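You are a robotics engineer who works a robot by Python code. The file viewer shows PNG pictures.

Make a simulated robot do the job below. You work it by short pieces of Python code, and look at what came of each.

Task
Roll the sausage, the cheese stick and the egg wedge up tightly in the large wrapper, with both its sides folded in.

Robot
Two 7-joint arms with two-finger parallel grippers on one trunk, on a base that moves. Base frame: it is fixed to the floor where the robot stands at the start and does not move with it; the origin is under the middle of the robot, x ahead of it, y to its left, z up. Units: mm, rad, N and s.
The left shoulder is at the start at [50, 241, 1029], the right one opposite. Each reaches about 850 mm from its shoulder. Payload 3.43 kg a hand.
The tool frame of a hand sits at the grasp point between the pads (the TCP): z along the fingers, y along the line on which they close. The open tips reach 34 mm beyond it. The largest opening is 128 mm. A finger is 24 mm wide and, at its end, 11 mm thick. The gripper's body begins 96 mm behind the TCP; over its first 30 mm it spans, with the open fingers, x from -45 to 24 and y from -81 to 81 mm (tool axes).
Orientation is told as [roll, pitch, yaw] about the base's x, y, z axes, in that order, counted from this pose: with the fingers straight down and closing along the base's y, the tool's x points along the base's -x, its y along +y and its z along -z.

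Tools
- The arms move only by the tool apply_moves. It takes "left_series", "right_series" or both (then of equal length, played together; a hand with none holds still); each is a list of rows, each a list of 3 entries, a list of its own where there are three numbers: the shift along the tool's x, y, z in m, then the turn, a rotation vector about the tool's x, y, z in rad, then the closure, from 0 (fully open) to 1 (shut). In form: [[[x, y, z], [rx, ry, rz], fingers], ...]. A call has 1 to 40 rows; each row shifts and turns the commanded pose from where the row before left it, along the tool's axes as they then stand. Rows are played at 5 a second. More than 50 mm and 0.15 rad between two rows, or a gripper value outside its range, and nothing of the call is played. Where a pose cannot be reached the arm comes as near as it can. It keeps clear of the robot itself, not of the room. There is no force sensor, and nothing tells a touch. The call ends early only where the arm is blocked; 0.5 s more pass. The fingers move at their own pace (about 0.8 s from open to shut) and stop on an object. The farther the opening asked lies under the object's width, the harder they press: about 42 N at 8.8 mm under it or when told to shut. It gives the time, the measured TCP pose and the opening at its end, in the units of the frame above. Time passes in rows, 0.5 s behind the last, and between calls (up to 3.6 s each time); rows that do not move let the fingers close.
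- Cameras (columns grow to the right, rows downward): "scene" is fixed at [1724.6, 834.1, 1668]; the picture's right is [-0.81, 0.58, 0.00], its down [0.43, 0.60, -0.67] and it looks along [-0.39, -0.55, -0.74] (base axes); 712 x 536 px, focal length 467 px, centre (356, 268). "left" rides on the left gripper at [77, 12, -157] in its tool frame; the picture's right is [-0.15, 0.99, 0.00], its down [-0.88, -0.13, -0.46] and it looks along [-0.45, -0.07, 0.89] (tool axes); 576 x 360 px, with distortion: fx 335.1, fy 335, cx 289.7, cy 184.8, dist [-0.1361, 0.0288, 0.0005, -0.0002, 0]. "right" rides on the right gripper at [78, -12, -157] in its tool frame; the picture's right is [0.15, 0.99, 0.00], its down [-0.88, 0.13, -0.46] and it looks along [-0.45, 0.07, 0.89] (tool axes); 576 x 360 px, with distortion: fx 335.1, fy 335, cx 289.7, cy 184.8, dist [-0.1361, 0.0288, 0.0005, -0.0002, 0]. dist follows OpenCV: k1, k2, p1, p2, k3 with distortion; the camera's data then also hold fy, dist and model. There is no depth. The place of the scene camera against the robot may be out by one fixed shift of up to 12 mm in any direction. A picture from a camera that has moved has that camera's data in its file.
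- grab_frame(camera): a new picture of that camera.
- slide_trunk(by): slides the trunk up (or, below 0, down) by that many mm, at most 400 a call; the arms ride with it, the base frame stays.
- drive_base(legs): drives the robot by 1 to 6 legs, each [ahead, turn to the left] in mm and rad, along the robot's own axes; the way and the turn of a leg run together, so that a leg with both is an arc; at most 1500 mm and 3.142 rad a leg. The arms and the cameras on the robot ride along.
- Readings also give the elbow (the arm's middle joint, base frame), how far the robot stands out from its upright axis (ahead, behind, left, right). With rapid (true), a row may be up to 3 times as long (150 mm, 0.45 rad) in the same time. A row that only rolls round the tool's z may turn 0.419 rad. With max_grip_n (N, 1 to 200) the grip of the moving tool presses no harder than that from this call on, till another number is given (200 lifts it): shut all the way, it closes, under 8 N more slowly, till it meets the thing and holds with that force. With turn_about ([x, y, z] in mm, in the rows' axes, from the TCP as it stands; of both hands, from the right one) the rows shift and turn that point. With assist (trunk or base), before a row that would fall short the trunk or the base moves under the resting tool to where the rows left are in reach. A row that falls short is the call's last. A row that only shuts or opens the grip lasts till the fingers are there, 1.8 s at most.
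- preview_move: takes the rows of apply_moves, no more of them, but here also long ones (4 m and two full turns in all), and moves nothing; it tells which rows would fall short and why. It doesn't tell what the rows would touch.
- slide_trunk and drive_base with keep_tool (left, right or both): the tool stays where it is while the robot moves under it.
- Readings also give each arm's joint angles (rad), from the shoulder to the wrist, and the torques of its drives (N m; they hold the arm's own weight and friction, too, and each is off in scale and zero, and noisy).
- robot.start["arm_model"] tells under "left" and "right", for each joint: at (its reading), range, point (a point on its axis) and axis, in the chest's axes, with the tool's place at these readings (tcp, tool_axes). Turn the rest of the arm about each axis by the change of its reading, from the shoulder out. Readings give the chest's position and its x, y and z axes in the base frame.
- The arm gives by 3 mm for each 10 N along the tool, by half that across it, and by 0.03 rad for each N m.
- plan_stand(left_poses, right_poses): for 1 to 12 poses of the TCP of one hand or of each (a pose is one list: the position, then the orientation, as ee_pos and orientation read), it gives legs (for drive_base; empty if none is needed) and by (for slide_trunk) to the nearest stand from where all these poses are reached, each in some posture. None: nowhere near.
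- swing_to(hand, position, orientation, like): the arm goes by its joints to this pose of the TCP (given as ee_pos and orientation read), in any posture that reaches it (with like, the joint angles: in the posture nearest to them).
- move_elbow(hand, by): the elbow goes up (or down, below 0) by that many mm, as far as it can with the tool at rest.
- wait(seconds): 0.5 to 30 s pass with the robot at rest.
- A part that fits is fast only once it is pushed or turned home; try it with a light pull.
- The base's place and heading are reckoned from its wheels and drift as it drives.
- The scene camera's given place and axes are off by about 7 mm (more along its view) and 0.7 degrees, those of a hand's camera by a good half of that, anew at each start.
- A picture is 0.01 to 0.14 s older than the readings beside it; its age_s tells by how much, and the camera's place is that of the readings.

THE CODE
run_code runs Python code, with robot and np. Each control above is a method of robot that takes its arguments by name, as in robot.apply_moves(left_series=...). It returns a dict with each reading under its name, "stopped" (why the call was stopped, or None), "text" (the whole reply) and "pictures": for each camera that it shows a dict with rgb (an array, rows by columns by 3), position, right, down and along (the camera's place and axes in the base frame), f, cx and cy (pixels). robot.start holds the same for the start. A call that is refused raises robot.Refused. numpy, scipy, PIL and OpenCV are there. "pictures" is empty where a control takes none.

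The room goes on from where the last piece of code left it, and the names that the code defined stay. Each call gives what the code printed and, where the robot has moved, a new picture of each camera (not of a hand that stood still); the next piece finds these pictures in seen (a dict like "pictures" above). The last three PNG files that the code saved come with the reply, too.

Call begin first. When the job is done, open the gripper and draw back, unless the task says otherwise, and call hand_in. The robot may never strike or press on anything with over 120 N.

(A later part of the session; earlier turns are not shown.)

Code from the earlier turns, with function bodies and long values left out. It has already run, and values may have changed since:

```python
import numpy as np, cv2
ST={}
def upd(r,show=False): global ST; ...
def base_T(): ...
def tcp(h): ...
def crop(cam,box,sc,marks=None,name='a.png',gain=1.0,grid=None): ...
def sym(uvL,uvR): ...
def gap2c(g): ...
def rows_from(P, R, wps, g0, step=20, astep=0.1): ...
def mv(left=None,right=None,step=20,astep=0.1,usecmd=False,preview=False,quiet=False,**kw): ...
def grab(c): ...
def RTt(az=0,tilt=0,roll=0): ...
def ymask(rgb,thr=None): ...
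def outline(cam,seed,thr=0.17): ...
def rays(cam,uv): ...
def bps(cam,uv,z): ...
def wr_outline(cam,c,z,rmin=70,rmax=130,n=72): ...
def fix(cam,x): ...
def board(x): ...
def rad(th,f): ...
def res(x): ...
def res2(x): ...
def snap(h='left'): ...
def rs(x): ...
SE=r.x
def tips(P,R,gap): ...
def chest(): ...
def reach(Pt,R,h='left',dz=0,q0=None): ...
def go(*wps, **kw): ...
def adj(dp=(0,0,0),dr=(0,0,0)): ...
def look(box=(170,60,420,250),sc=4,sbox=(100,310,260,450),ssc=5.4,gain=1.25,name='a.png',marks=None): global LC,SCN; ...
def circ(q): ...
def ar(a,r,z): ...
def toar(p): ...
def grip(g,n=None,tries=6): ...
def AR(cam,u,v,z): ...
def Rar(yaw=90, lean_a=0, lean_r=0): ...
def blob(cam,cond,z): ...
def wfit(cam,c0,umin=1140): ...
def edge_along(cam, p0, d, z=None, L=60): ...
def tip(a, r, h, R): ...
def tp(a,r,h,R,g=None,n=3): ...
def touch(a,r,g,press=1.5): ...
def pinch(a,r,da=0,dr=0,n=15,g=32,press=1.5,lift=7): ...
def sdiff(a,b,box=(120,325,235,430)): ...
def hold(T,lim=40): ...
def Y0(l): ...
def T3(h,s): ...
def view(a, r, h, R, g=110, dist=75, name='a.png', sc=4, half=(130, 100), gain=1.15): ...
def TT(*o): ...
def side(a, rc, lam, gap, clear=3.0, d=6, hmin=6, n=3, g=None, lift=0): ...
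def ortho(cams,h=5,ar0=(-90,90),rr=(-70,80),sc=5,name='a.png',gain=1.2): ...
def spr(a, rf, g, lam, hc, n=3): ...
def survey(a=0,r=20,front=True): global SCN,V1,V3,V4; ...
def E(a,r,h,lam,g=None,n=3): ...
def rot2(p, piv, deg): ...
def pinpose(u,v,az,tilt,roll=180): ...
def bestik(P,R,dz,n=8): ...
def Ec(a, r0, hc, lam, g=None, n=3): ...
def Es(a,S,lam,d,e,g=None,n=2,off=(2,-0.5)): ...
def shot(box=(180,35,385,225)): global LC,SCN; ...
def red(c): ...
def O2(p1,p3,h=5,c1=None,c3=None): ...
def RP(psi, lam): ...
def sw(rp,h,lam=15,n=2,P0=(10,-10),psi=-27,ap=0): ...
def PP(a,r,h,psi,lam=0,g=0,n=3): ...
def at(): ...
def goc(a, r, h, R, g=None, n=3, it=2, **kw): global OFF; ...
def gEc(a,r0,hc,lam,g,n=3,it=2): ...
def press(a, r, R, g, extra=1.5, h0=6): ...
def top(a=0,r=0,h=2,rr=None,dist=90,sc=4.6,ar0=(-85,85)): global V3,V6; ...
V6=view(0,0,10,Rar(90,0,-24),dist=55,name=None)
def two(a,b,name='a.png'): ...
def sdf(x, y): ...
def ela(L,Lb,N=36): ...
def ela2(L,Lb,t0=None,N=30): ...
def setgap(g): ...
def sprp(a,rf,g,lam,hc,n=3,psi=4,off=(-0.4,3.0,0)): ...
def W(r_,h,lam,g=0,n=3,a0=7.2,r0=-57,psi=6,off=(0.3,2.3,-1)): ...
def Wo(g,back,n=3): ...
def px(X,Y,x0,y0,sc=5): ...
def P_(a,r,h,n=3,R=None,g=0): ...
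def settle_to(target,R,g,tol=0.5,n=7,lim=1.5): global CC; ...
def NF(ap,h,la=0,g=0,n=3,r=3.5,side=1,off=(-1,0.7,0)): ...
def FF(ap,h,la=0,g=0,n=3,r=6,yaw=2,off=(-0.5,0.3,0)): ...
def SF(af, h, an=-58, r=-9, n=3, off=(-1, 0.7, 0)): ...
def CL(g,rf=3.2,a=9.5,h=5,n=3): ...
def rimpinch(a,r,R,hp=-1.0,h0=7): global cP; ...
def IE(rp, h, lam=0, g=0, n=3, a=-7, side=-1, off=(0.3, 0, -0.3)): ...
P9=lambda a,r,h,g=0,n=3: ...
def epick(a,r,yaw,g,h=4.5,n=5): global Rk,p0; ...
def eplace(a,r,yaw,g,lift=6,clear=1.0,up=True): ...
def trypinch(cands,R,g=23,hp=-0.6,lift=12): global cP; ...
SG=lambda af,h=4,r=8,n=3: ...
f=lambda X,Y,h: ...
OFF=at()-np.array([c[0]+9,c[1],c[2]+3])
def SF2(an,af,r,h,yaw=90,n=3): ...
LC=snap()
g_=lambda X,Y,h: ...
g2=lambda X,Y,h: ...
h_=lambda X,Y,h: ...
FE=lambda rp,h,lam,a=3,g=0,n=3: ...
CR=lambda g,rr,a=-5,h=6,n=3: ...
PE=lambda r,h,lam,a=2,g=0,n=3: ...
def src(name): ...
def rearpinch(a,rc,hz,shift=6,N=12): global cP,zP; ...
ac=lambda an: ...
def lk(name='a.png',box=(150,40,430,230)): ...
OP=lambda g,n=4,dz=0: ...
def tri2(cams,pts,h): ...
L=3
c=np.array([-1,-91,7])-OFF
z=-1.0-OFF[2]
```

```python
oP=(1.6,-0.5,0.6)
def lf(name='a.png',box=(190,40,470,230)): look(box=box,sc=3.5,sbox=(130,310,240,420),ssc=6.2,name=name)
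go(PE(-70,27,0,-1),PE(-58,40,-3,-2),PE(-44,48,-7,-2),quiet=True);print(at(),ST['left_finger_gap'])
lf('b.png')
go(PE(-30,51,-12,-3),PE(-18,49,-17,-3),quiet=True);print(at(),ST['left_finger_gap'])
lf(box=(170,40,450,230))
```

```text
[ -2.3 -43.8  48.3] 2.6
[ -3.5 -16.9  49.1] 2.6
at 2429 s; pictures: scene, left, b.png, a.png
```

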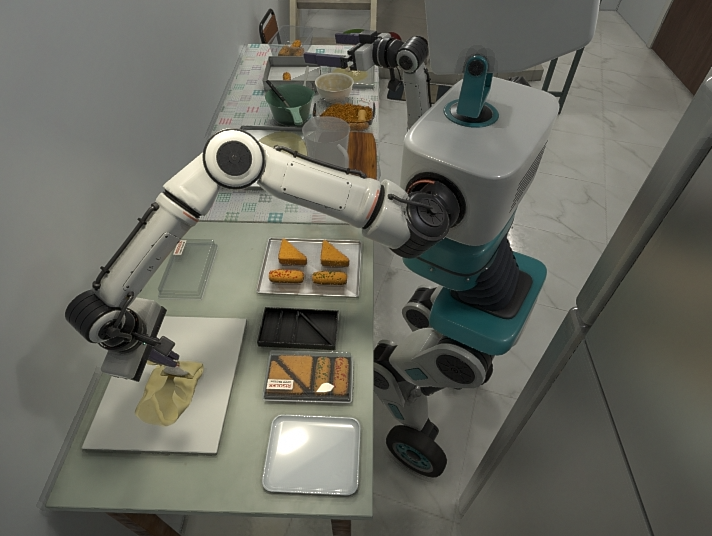

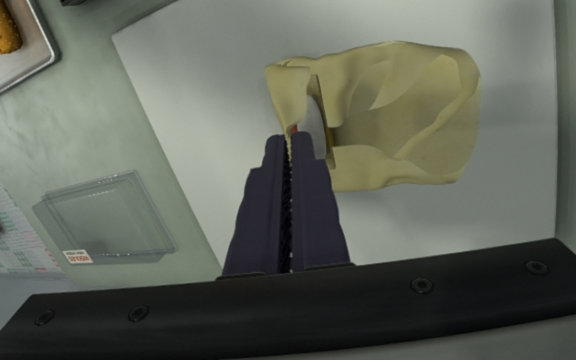

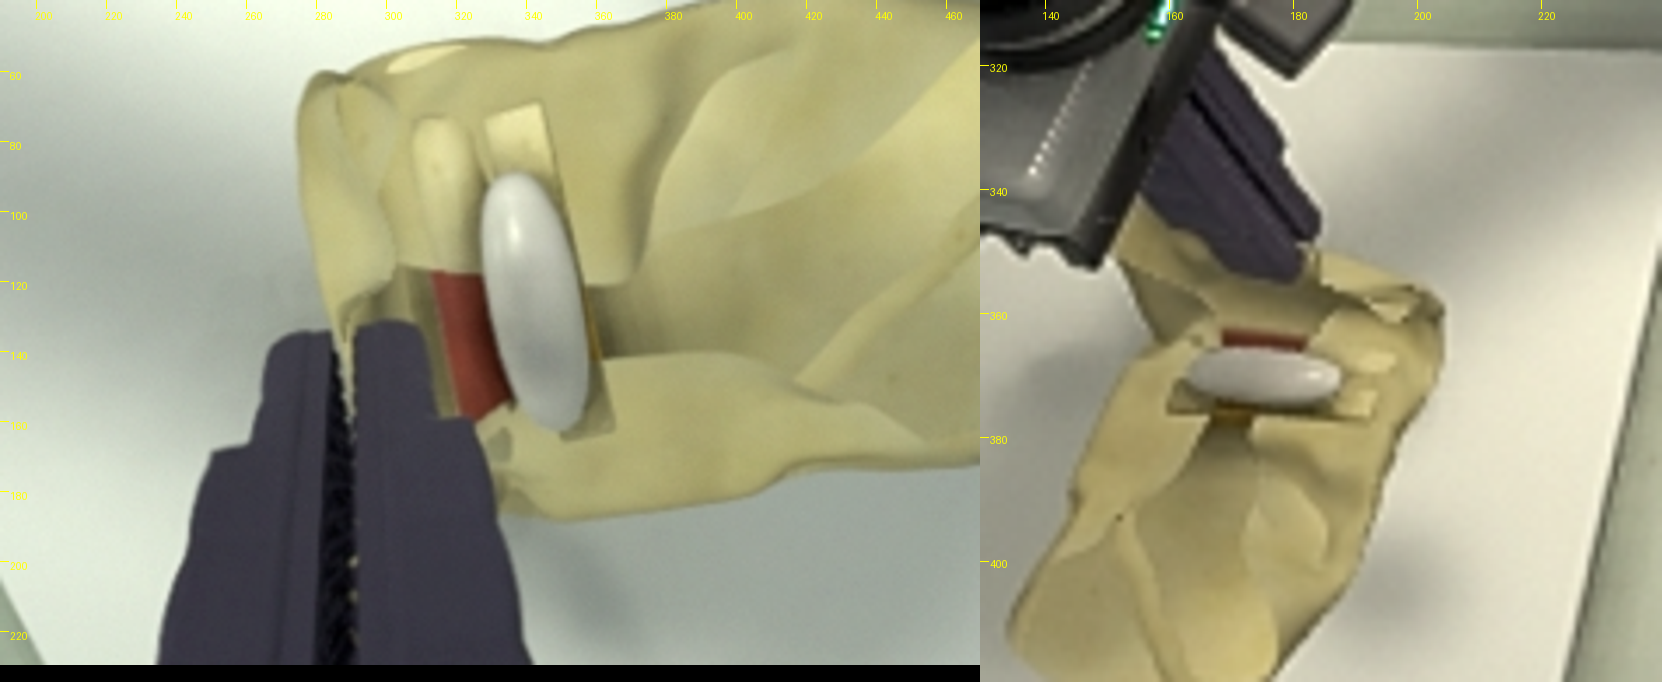

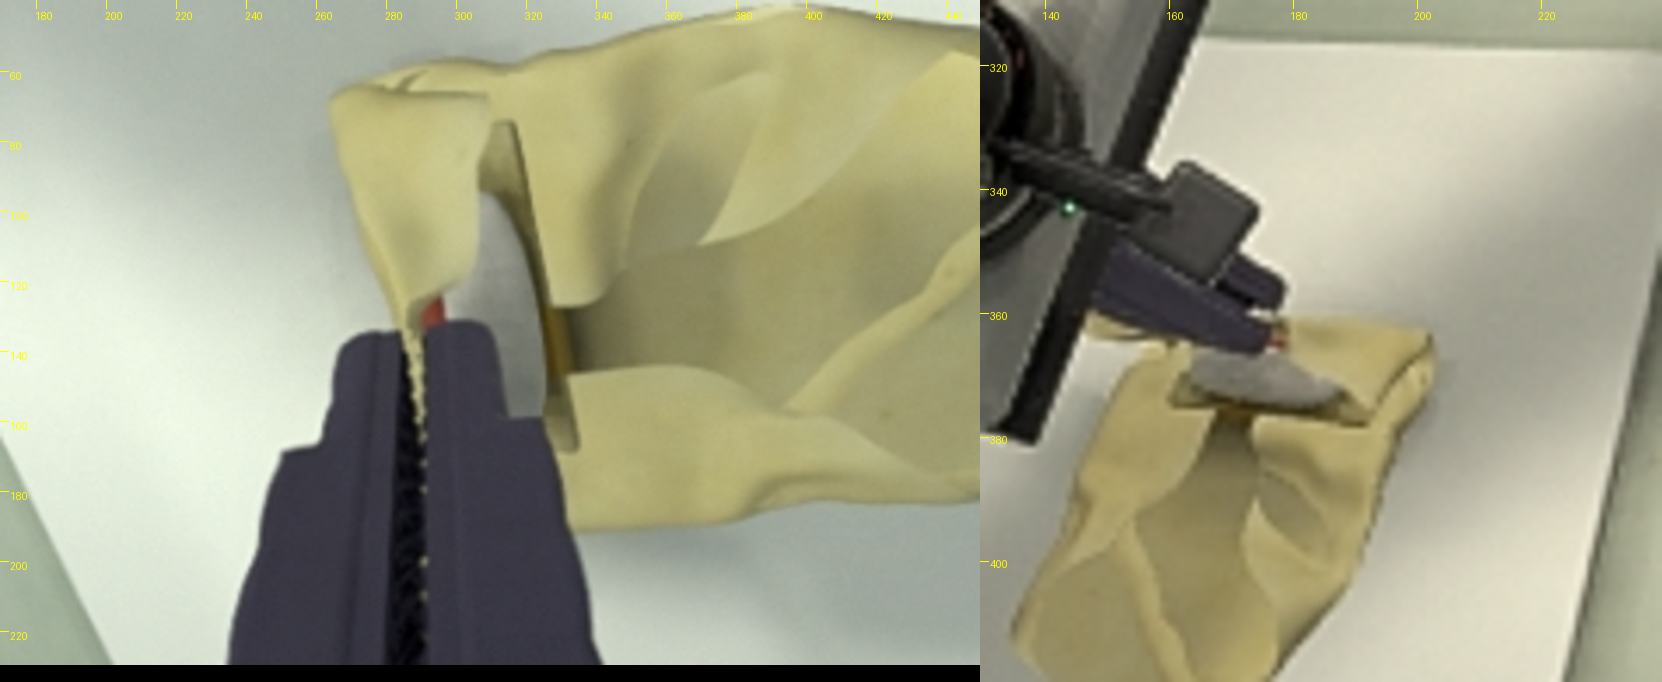

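```python
go(PE(-8,45,-22,-4),quiet=True);print(at(),ST['left_finger_gap'])
lf('b.png',box=(170,40,450,230))
go(PE(1,38,-28,-4),quiet=True);print(at(),ST['left_finger_gap'])
lf(box=(170,40,450,230))
```

```text
[-3.6 -6.8 44. ] 2.6
[-3.9  1.8 36.7] 2.6
at 2433 s; pictures: scene, left, b.png, a.png
```

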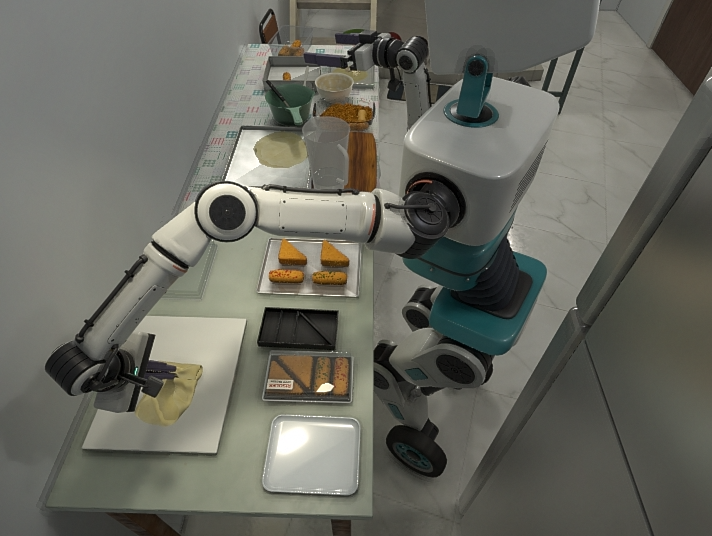

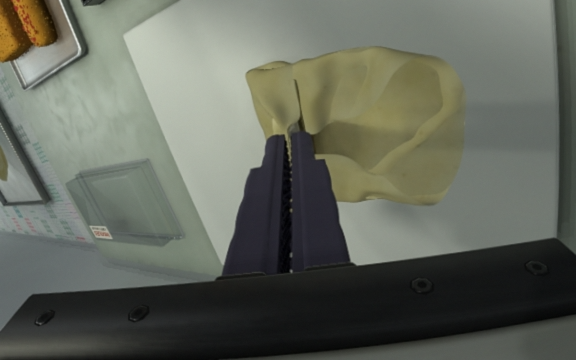

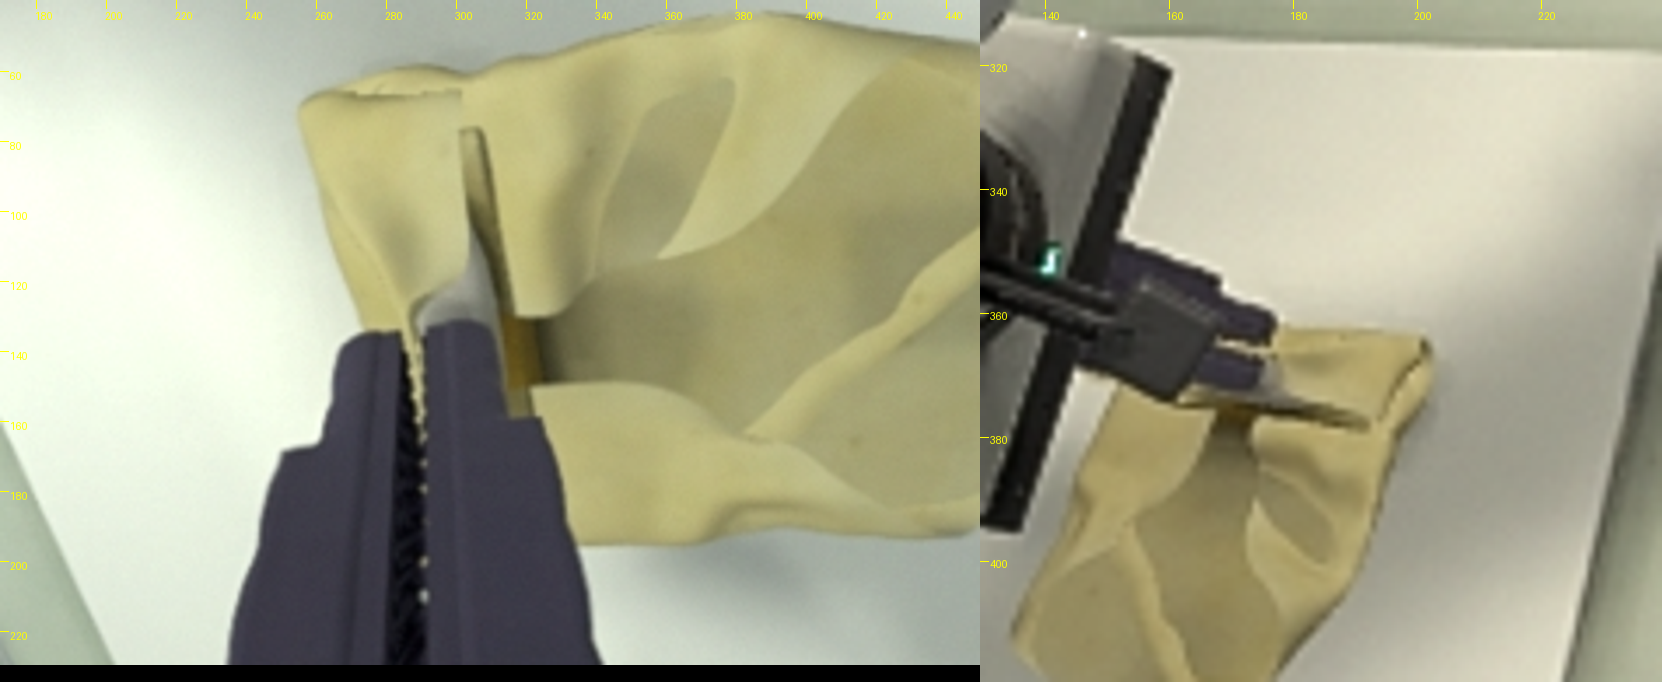

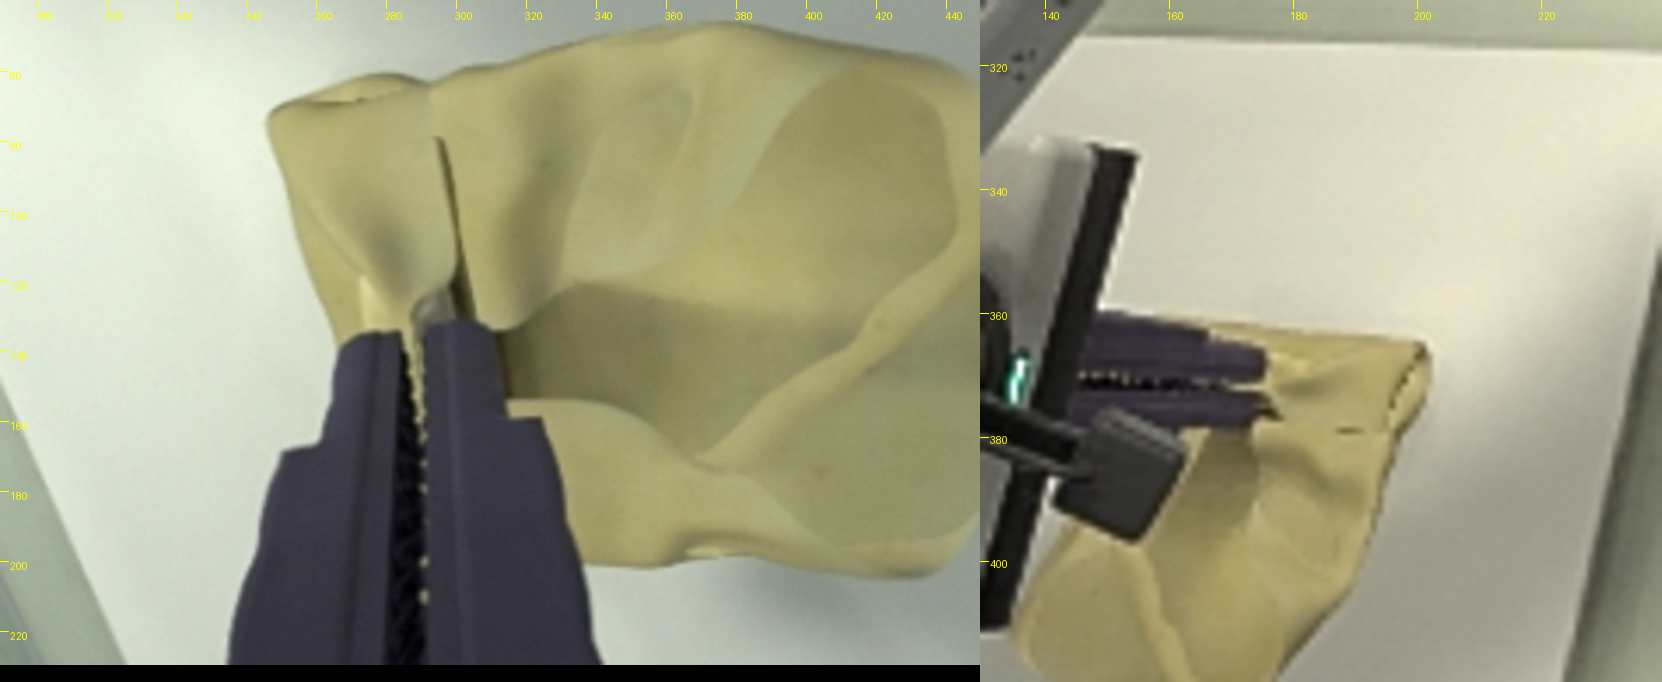

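```python
go(PE(7,30,-32,-4),quiet=True);print(at(),ST['left_finger_gap'])
lf('b.png',box=(170,40,450,230))
go(PE(10,22,-34,-4),quiet=True);print(at(),ST['left_finger_gap'])
lf(box=(170,40,450,230))
ortho([LC],h=18,rr=(-60,60),ar0=(-70,70),sc=6,name='c.png')
```

```text
[-4.4  8.5 29.6] 2.6
[-3.6  9.6 21.1] 2.6
at 2435 s; pictures: scene, left, b.png, a.png, c.png
```

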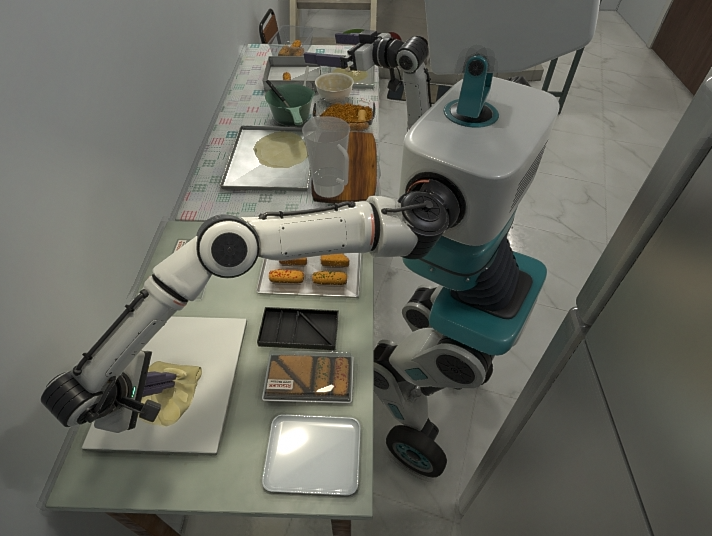

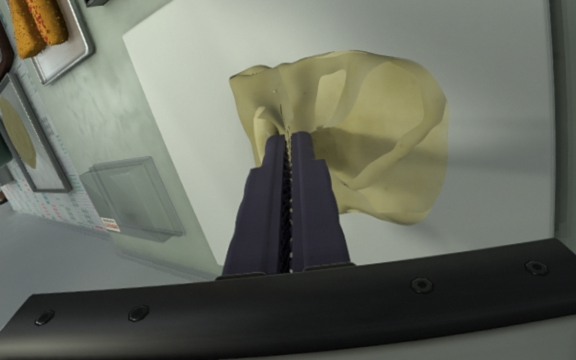

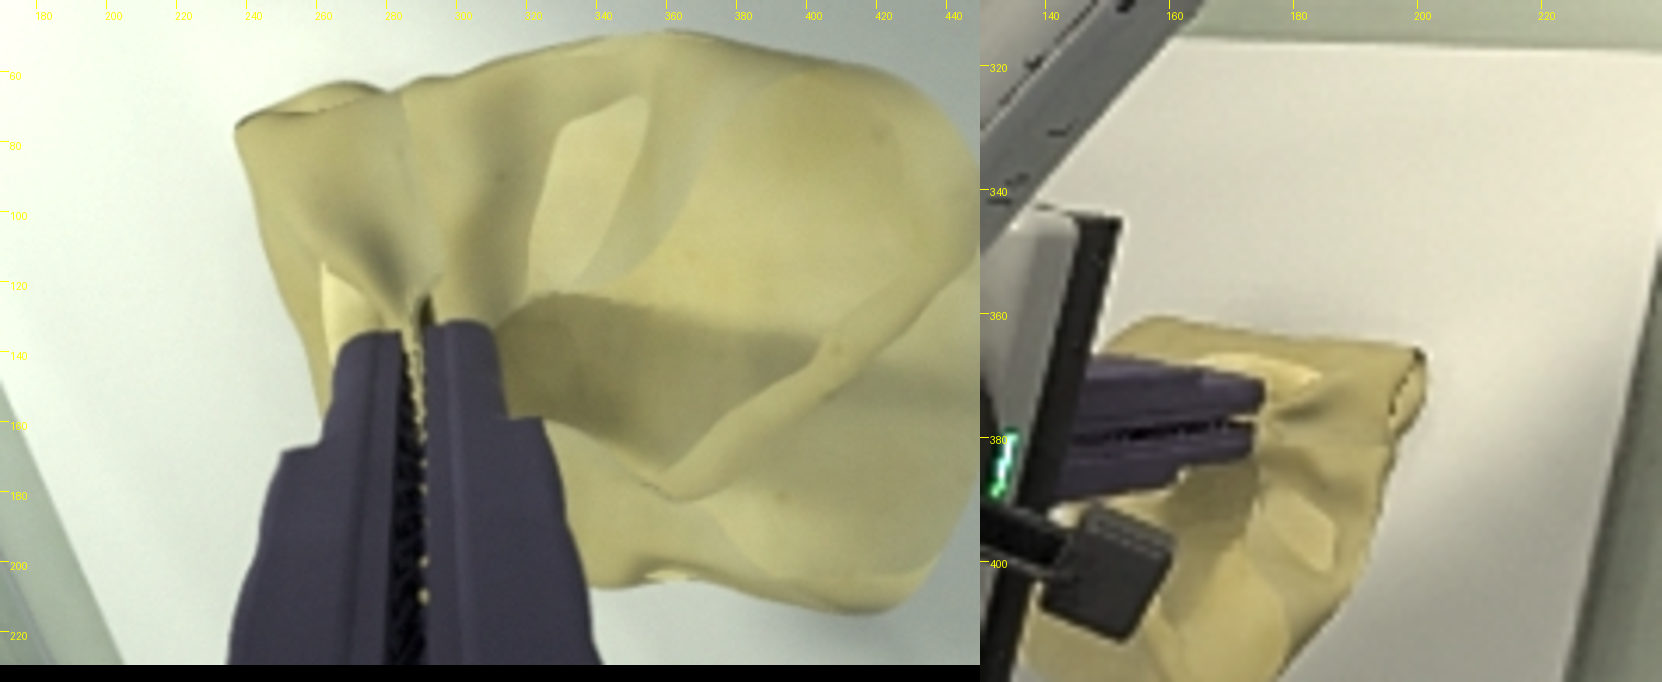

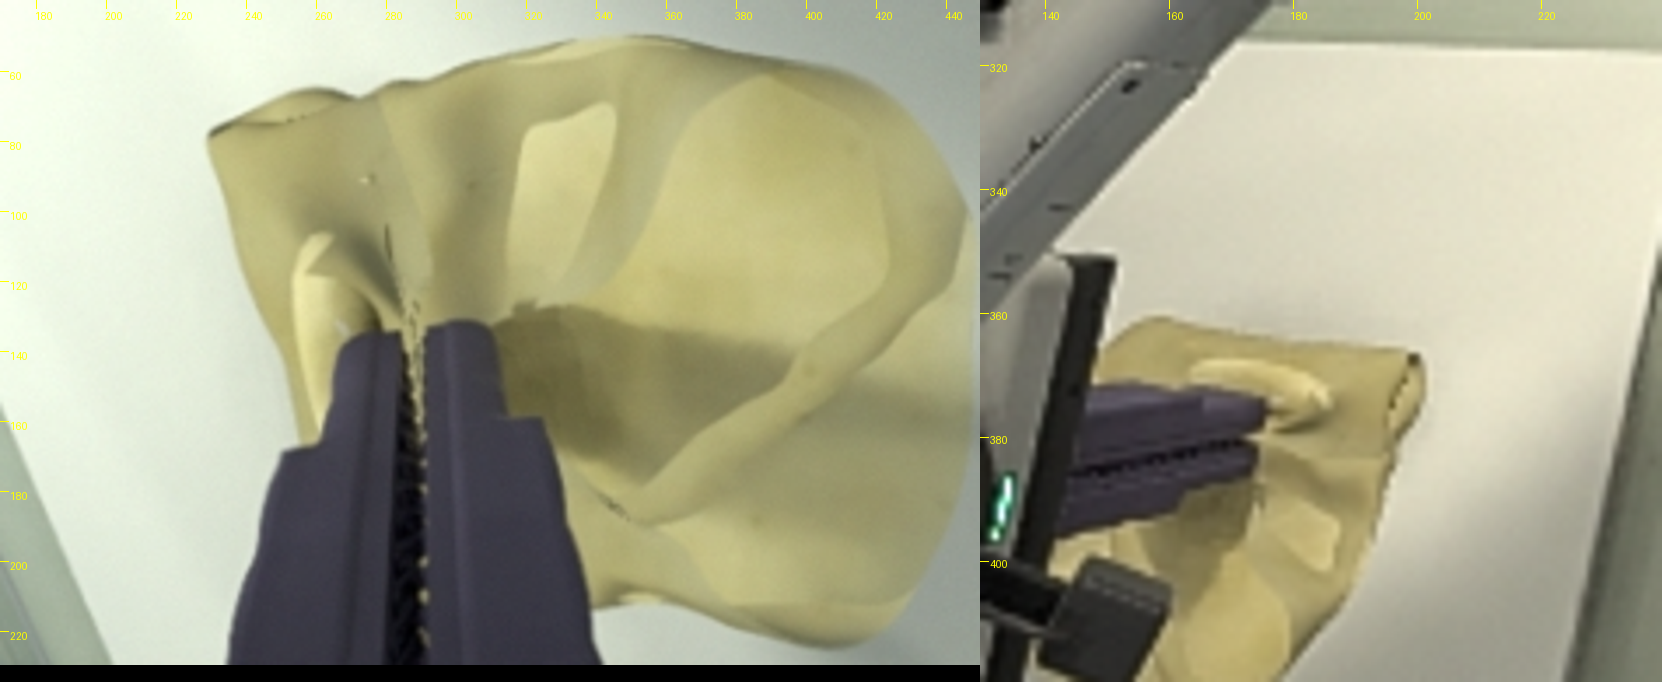

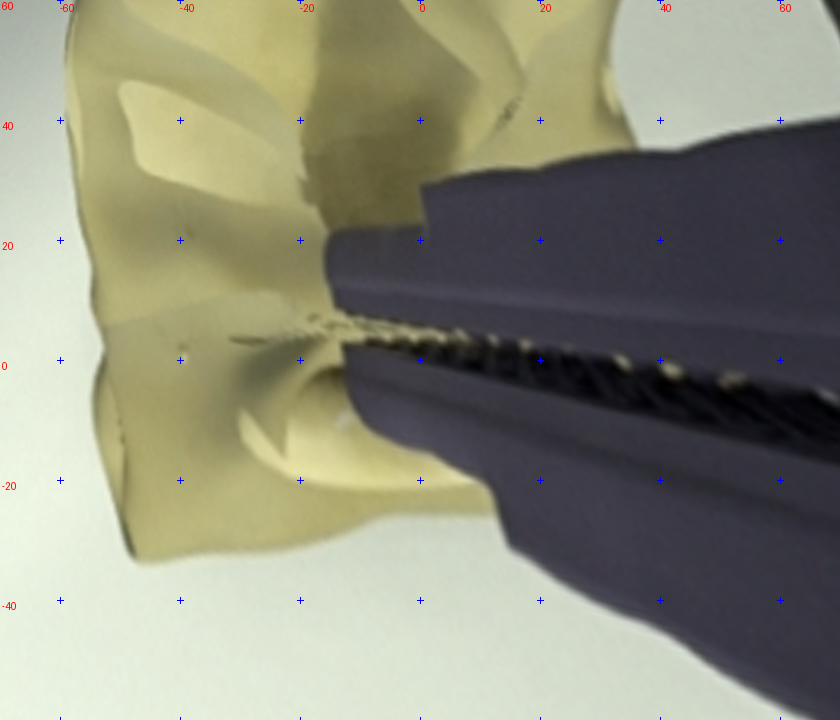

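```python
go(PE(10.5,21,-34,-4,g=8),PE(10.5,21,-34,-4,g=8),quiet=True);print(at(),ST['left_finger_gap'])
lf('b.png',box=(170,40,450,230))
go(PE(20,21,-32,-4,g=8),PE(32,24,-30,-4,g=8),quiet=True);print(at(),ST['left_finger_gap'])
upd(robot.wait(seconds=1))
lf(box=(150,40,430,230))
```

```text
[-4.  10.1 18.7] 8.3
[-5.  32.5 22.2] 8.3
at 2443 s; pictures: scene, left, b.png, a.png
```

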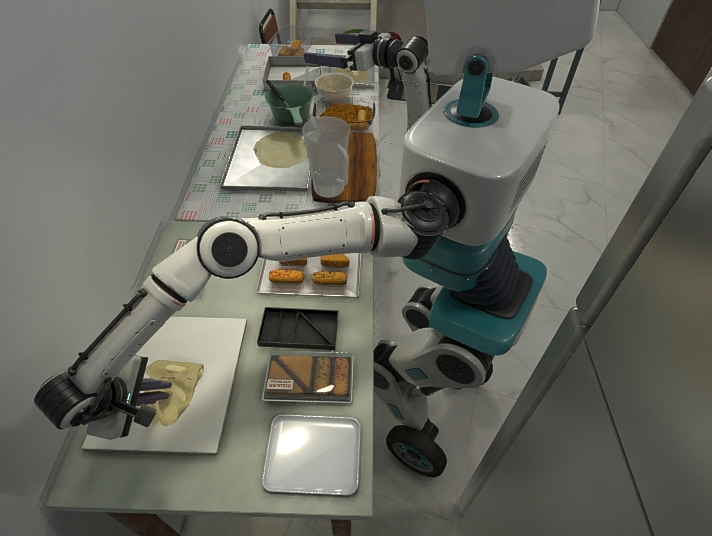

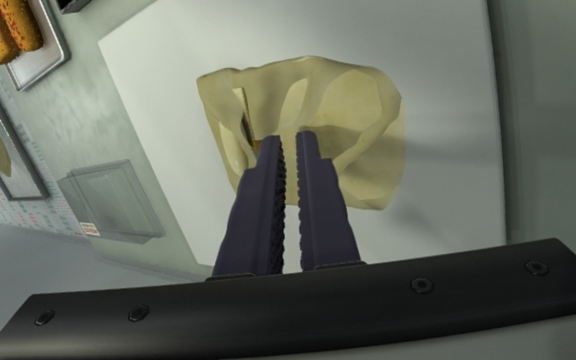

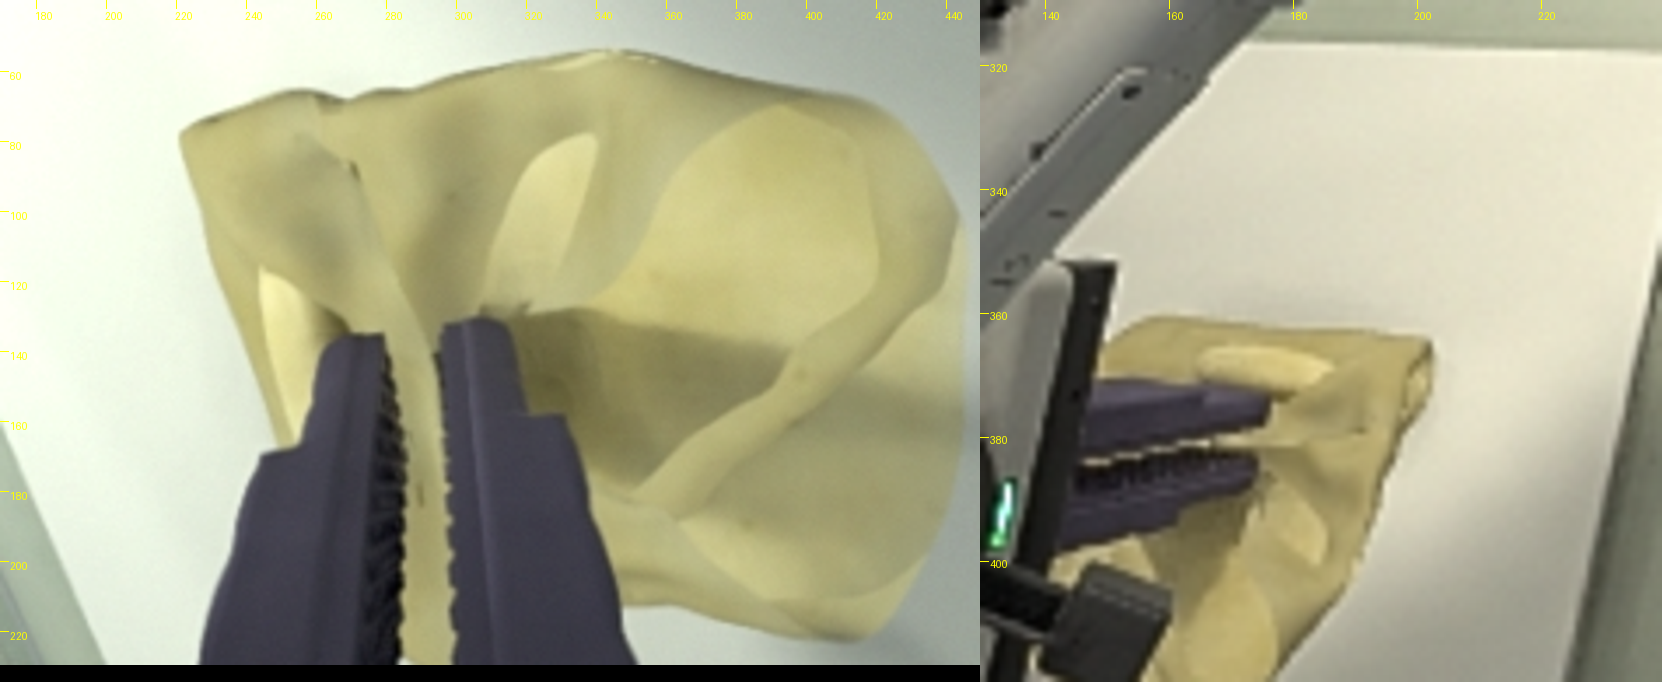

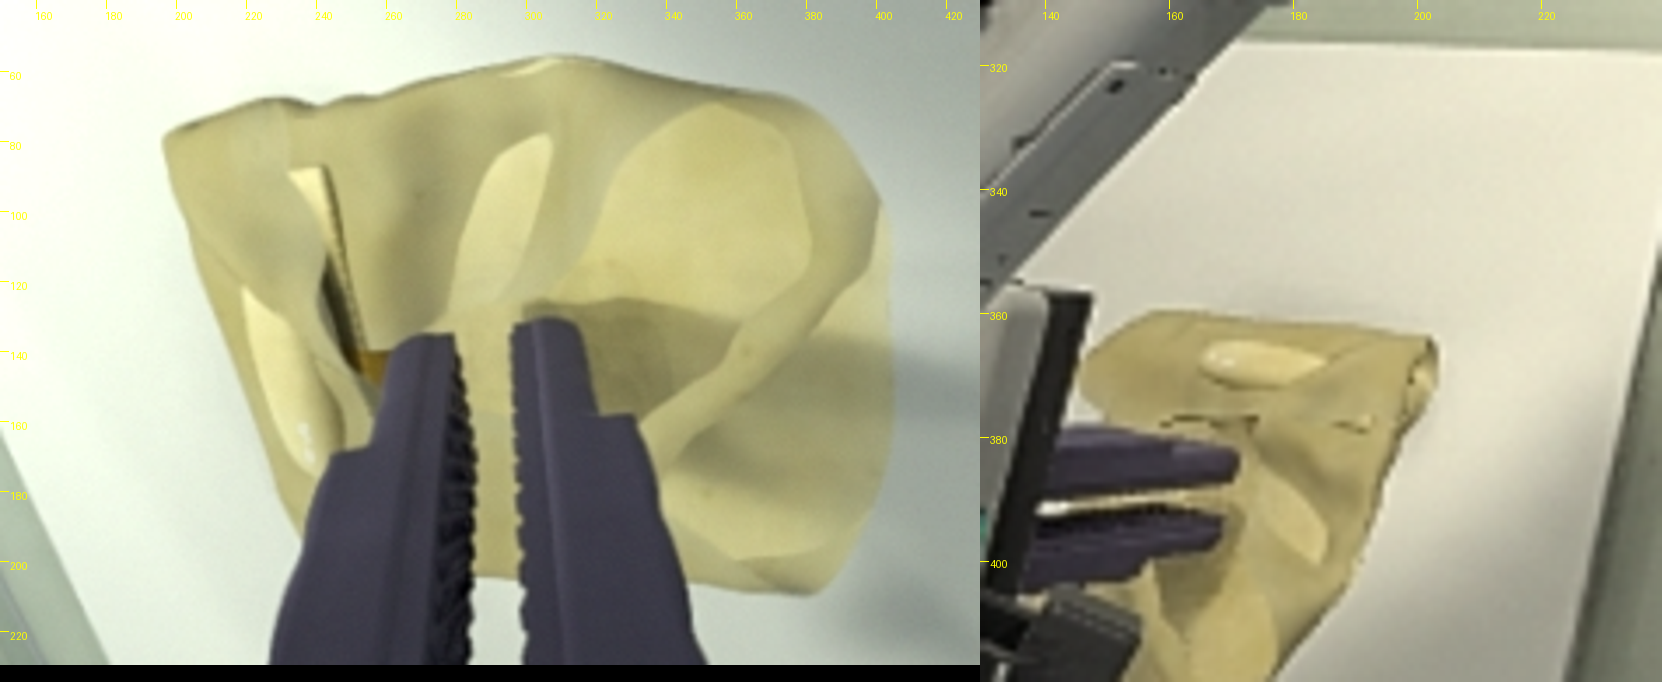

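```python
go(PE(44,34,-25,-4,g=8),PE(44,65,-10,-4,g=8),quiet=True)
go(tp(0,20,95,Y0(0),110,4),quiet=True)
go(tp(0,10,95,Rar(90,0,0),110,4),quiet=True,astep=0.14)
top(a=-5,r=10,h=12,rr=(-60,110),sc=5,ar0=(-80,70))
crop(V6,(150,40,430,270),4,name='b.png',gain=1.2,grid=20)
SCN=fix(grab('scene'),SE);crop(SCN,(120,340,230,440),8,name='c.png',gain=1.15,grid=20)
```

```text
at 2454 s; pictures: scene, left, a.png, b.png, c.png
```

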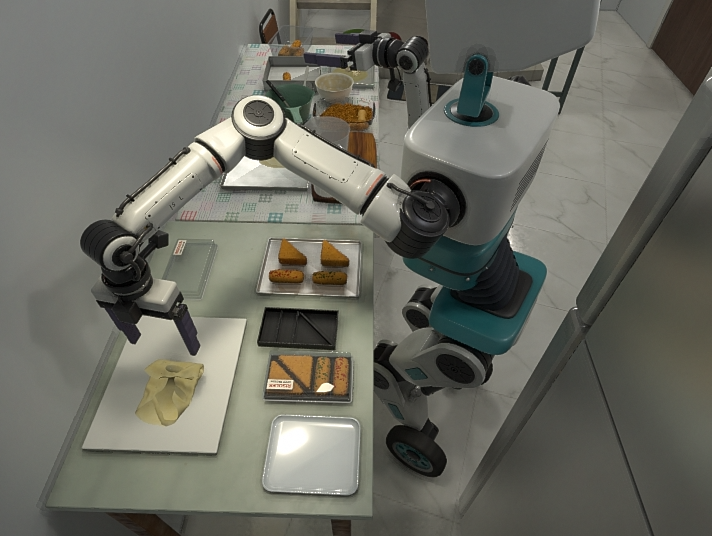

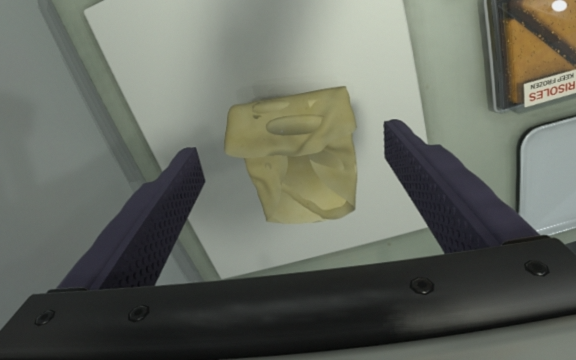

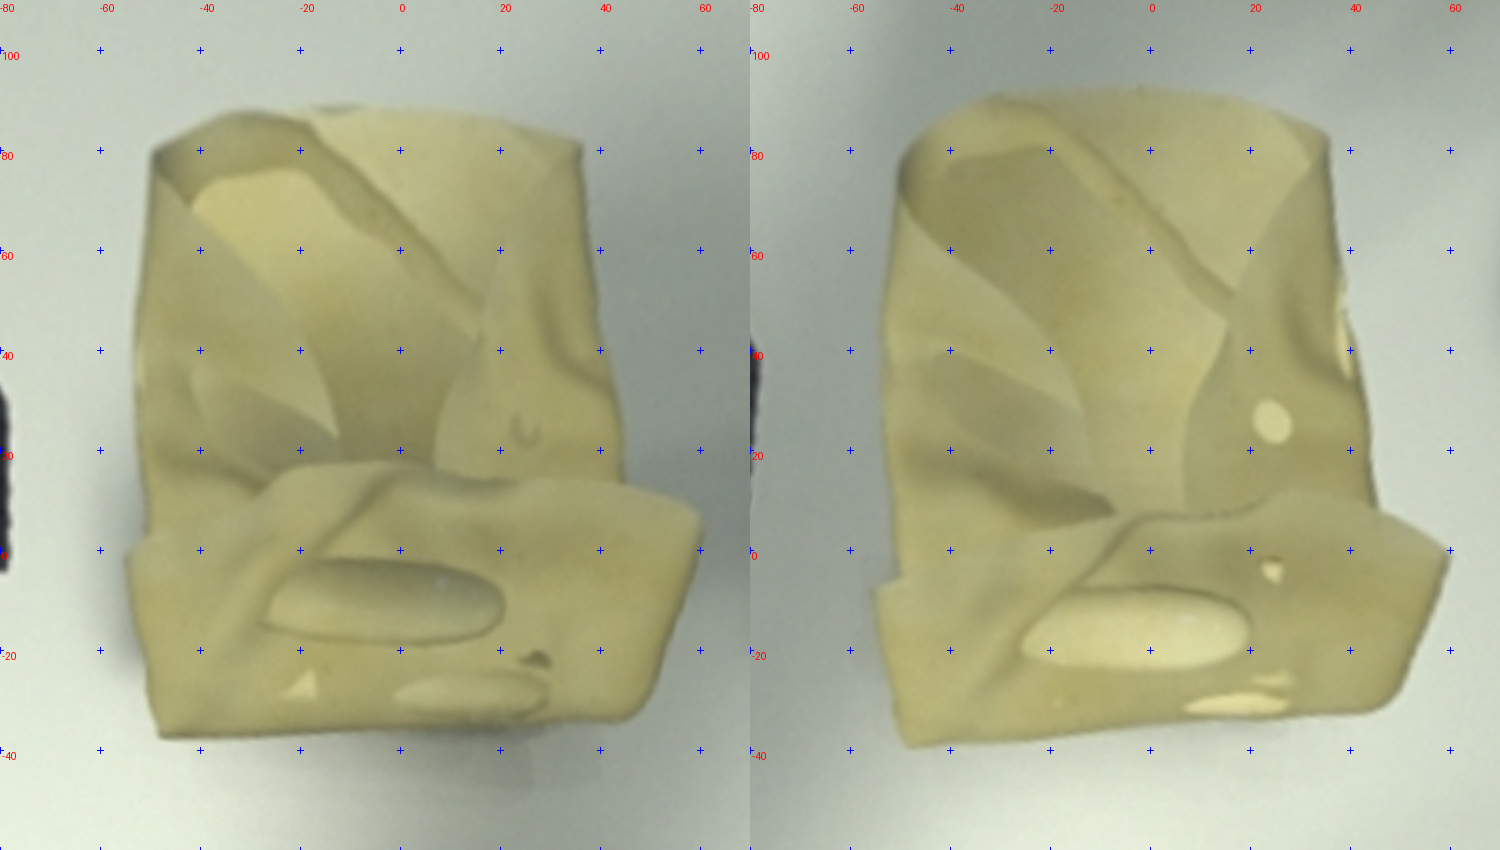

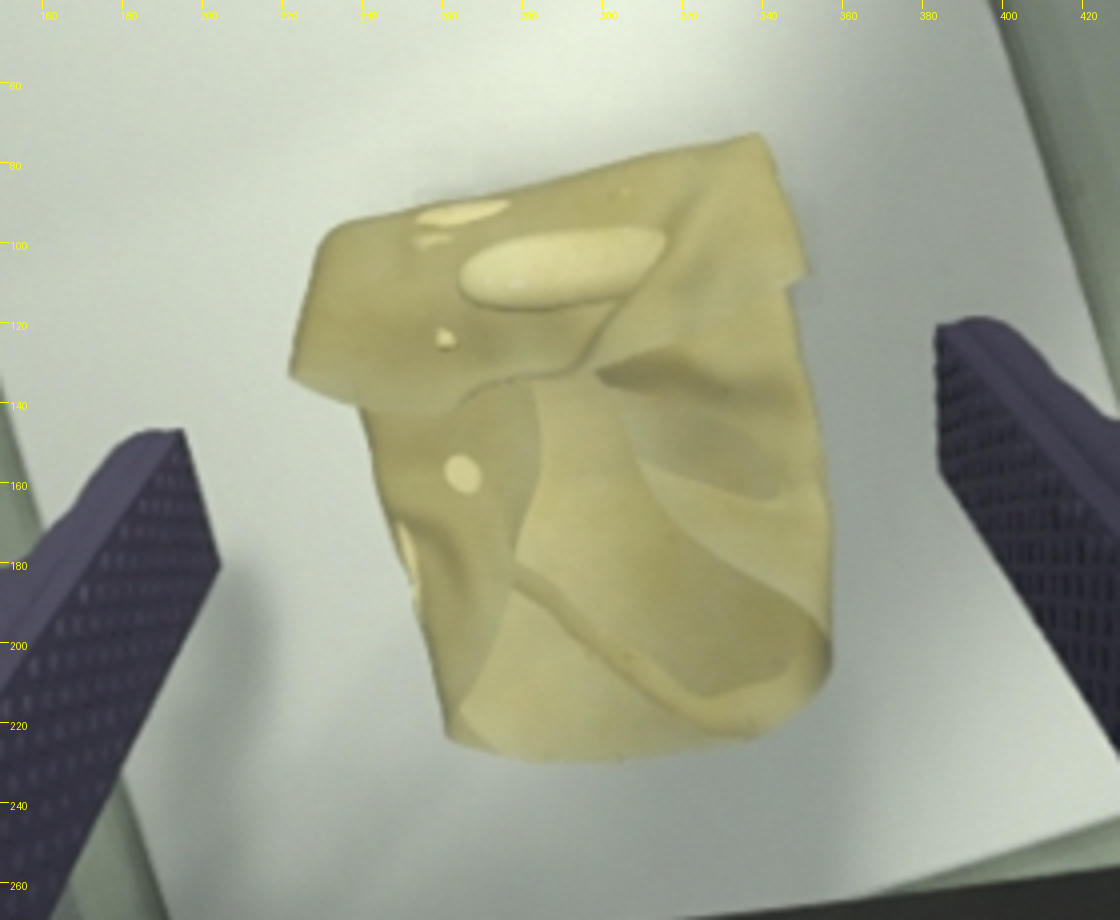

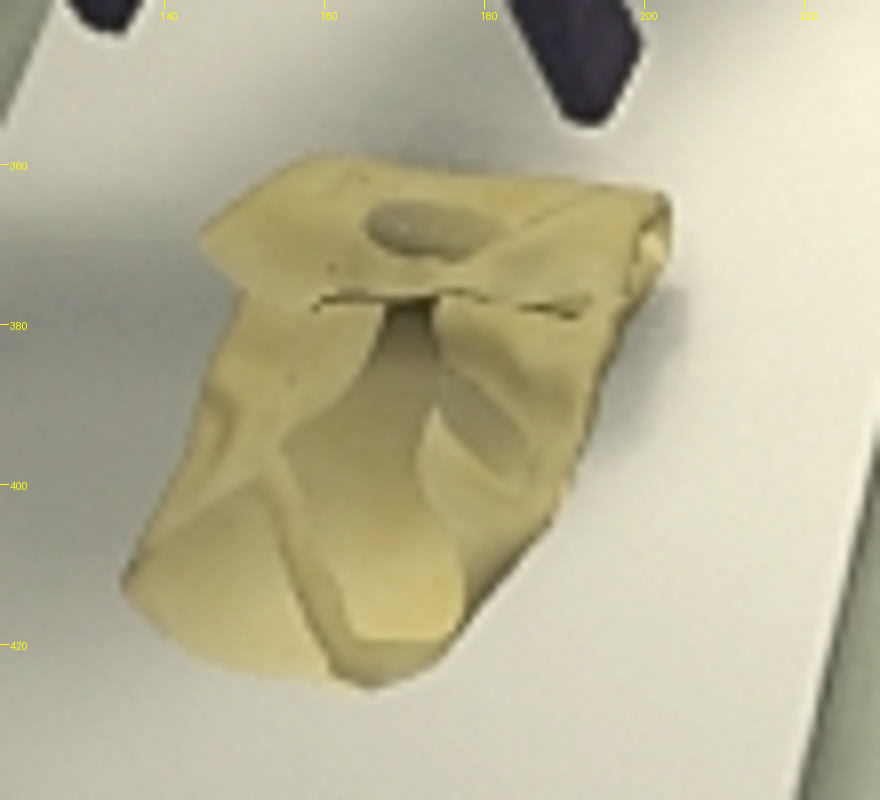

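```python
go(tp(0,50,95,Y0(0),110,4),quiet=True,astep=0.14)
go(tp(-8,70,55,Y0(0),110,4),quiet=True)
LC=snap();ortho([LC],h=1.5,rr=(0,120),ar0=(-70,60),sc=6,name='b.png')
L=-3
go(tp(-6,91,40,Y0(L),24,4),quiet=True);setgap(23)
goc(-6,91,18,Y0(L),23,n=3,it=1)
goc(-6,91,7,Y0(L),23,n=4,it=2)
look(box=(170,60,410,230),sc=4,sbox=(120,350,220,450),ssc=6.8)
```

```text
gap set 23.0
at [-7.5 91.6 18.5] off [ 0.5 -0.4 -0.4] gap 23.0
at [-5.3 91.8  7.1] off [ 1.4  0.5 -1.2] gap 23.0
at 2463 s; pictures: scene, left, b.png, a.png
```

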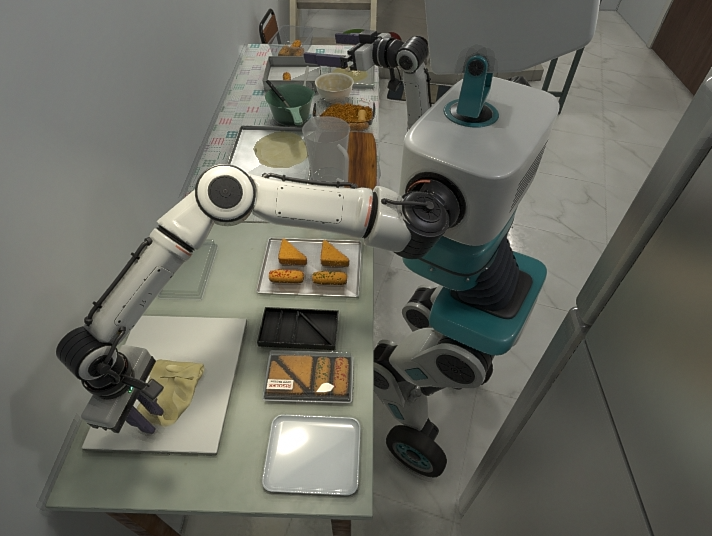

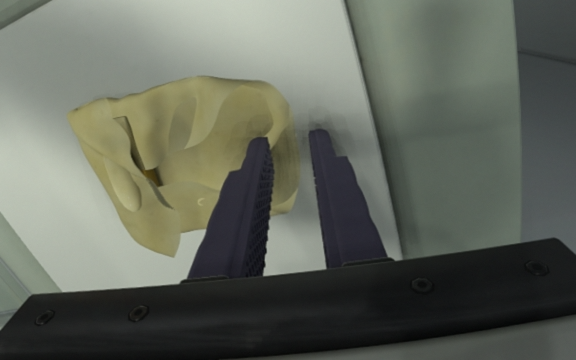

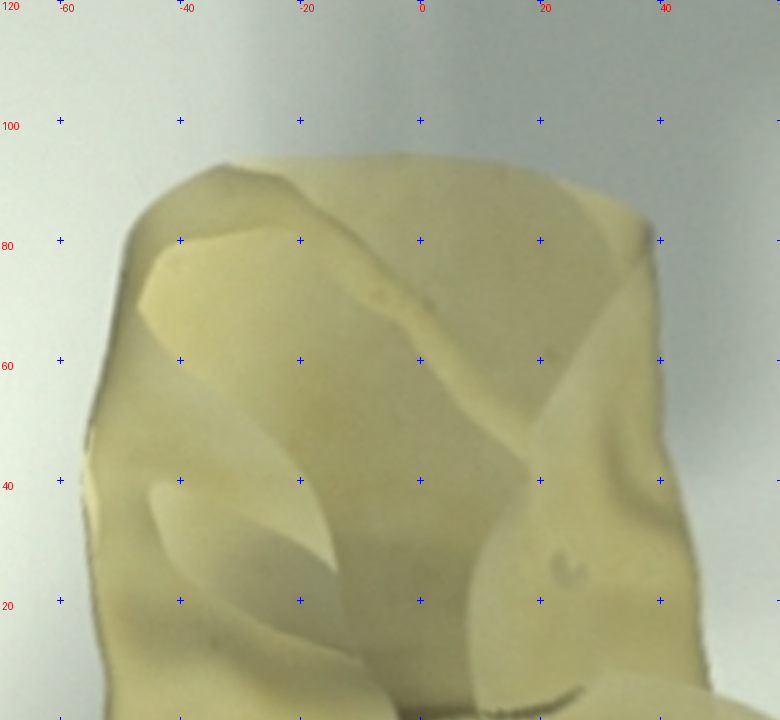

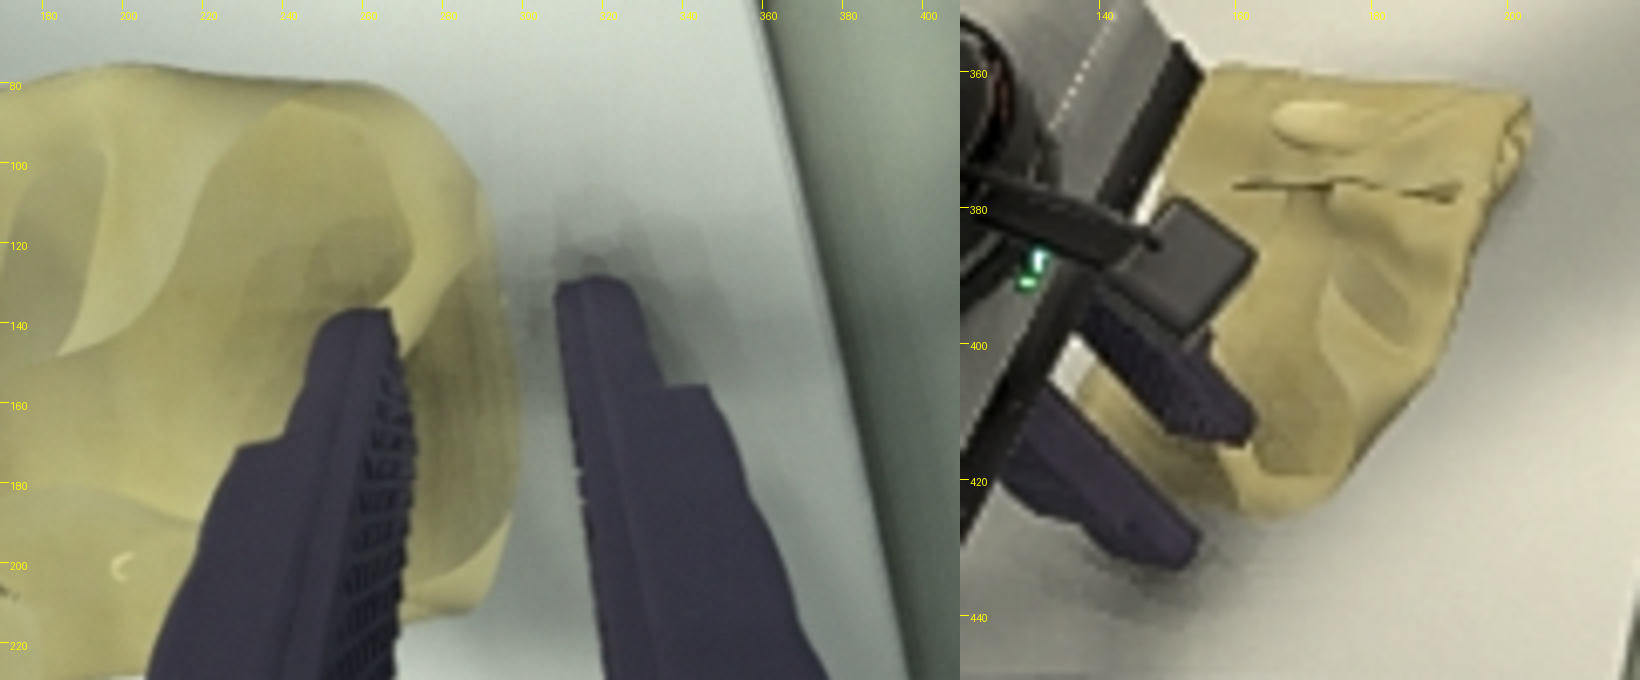

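```python
c=np.array([-6,90.5,7])-OFF
go(tp(c[0],c[1],2.5,Y0(L),23,2),tp(c[0],c[1],0,Y0(L),23,2),tp(c[0],c[1],-1.7,Y0(L),23,2),quiet=True);print(at())
z=-1.7
go(tp(c[0],c[1]-4.5,z,Y0(-3),14,3),tp(c[0],c[1]-4.5,z,Y0(-3),13,2),quiet=True,max_grip_n=15);print(at(),ST['left_finger_gap'])
go(tp(c[0],c[1]-5,z,Y0(-2),12,2),tp(c[0],c[1]-6.5,z,Y0(-2),6,3),quiet=True,max_grip_n=15);print(at(),ST['left_finger_gap'])
look(box=(200,80,380,210),sc=5.2,sbox=(120,350,220,450),ssc=6.8,name='b.png')
go(tp(c[0],c[1]-8,z,Y0(-2),0,3),tp(c[0],c[1]-8,z,Y0(-2),0,2),quiet=True,max_grip_n=15);print(at(),ST['left_finger_gap'])
go(tp(c[0],c[1]-11,14,Y0(0),0,3),quiet=True);print('up',at(),ST['left_finger_gap'])
look(box=(70,40,350,260),sc=3.3,sbox=(120,340,230,450),ssc=6.2)
ortho([LC],h=14,rr=(-60,100),ar0=(-70,70),sc=5,name='c.png')
```

```text
[-5.8 89.4 -0.6]
[-5.9 85.9 -0.1] 11.3
[-5.3 84.3 -0.5] 7.0
[-6.1 82.2  0.1] 2.4
up [-5.8 78.7 12.7] 1.9
at 2475 s; pictures: scene, left, b.png, a.png, c.png
```

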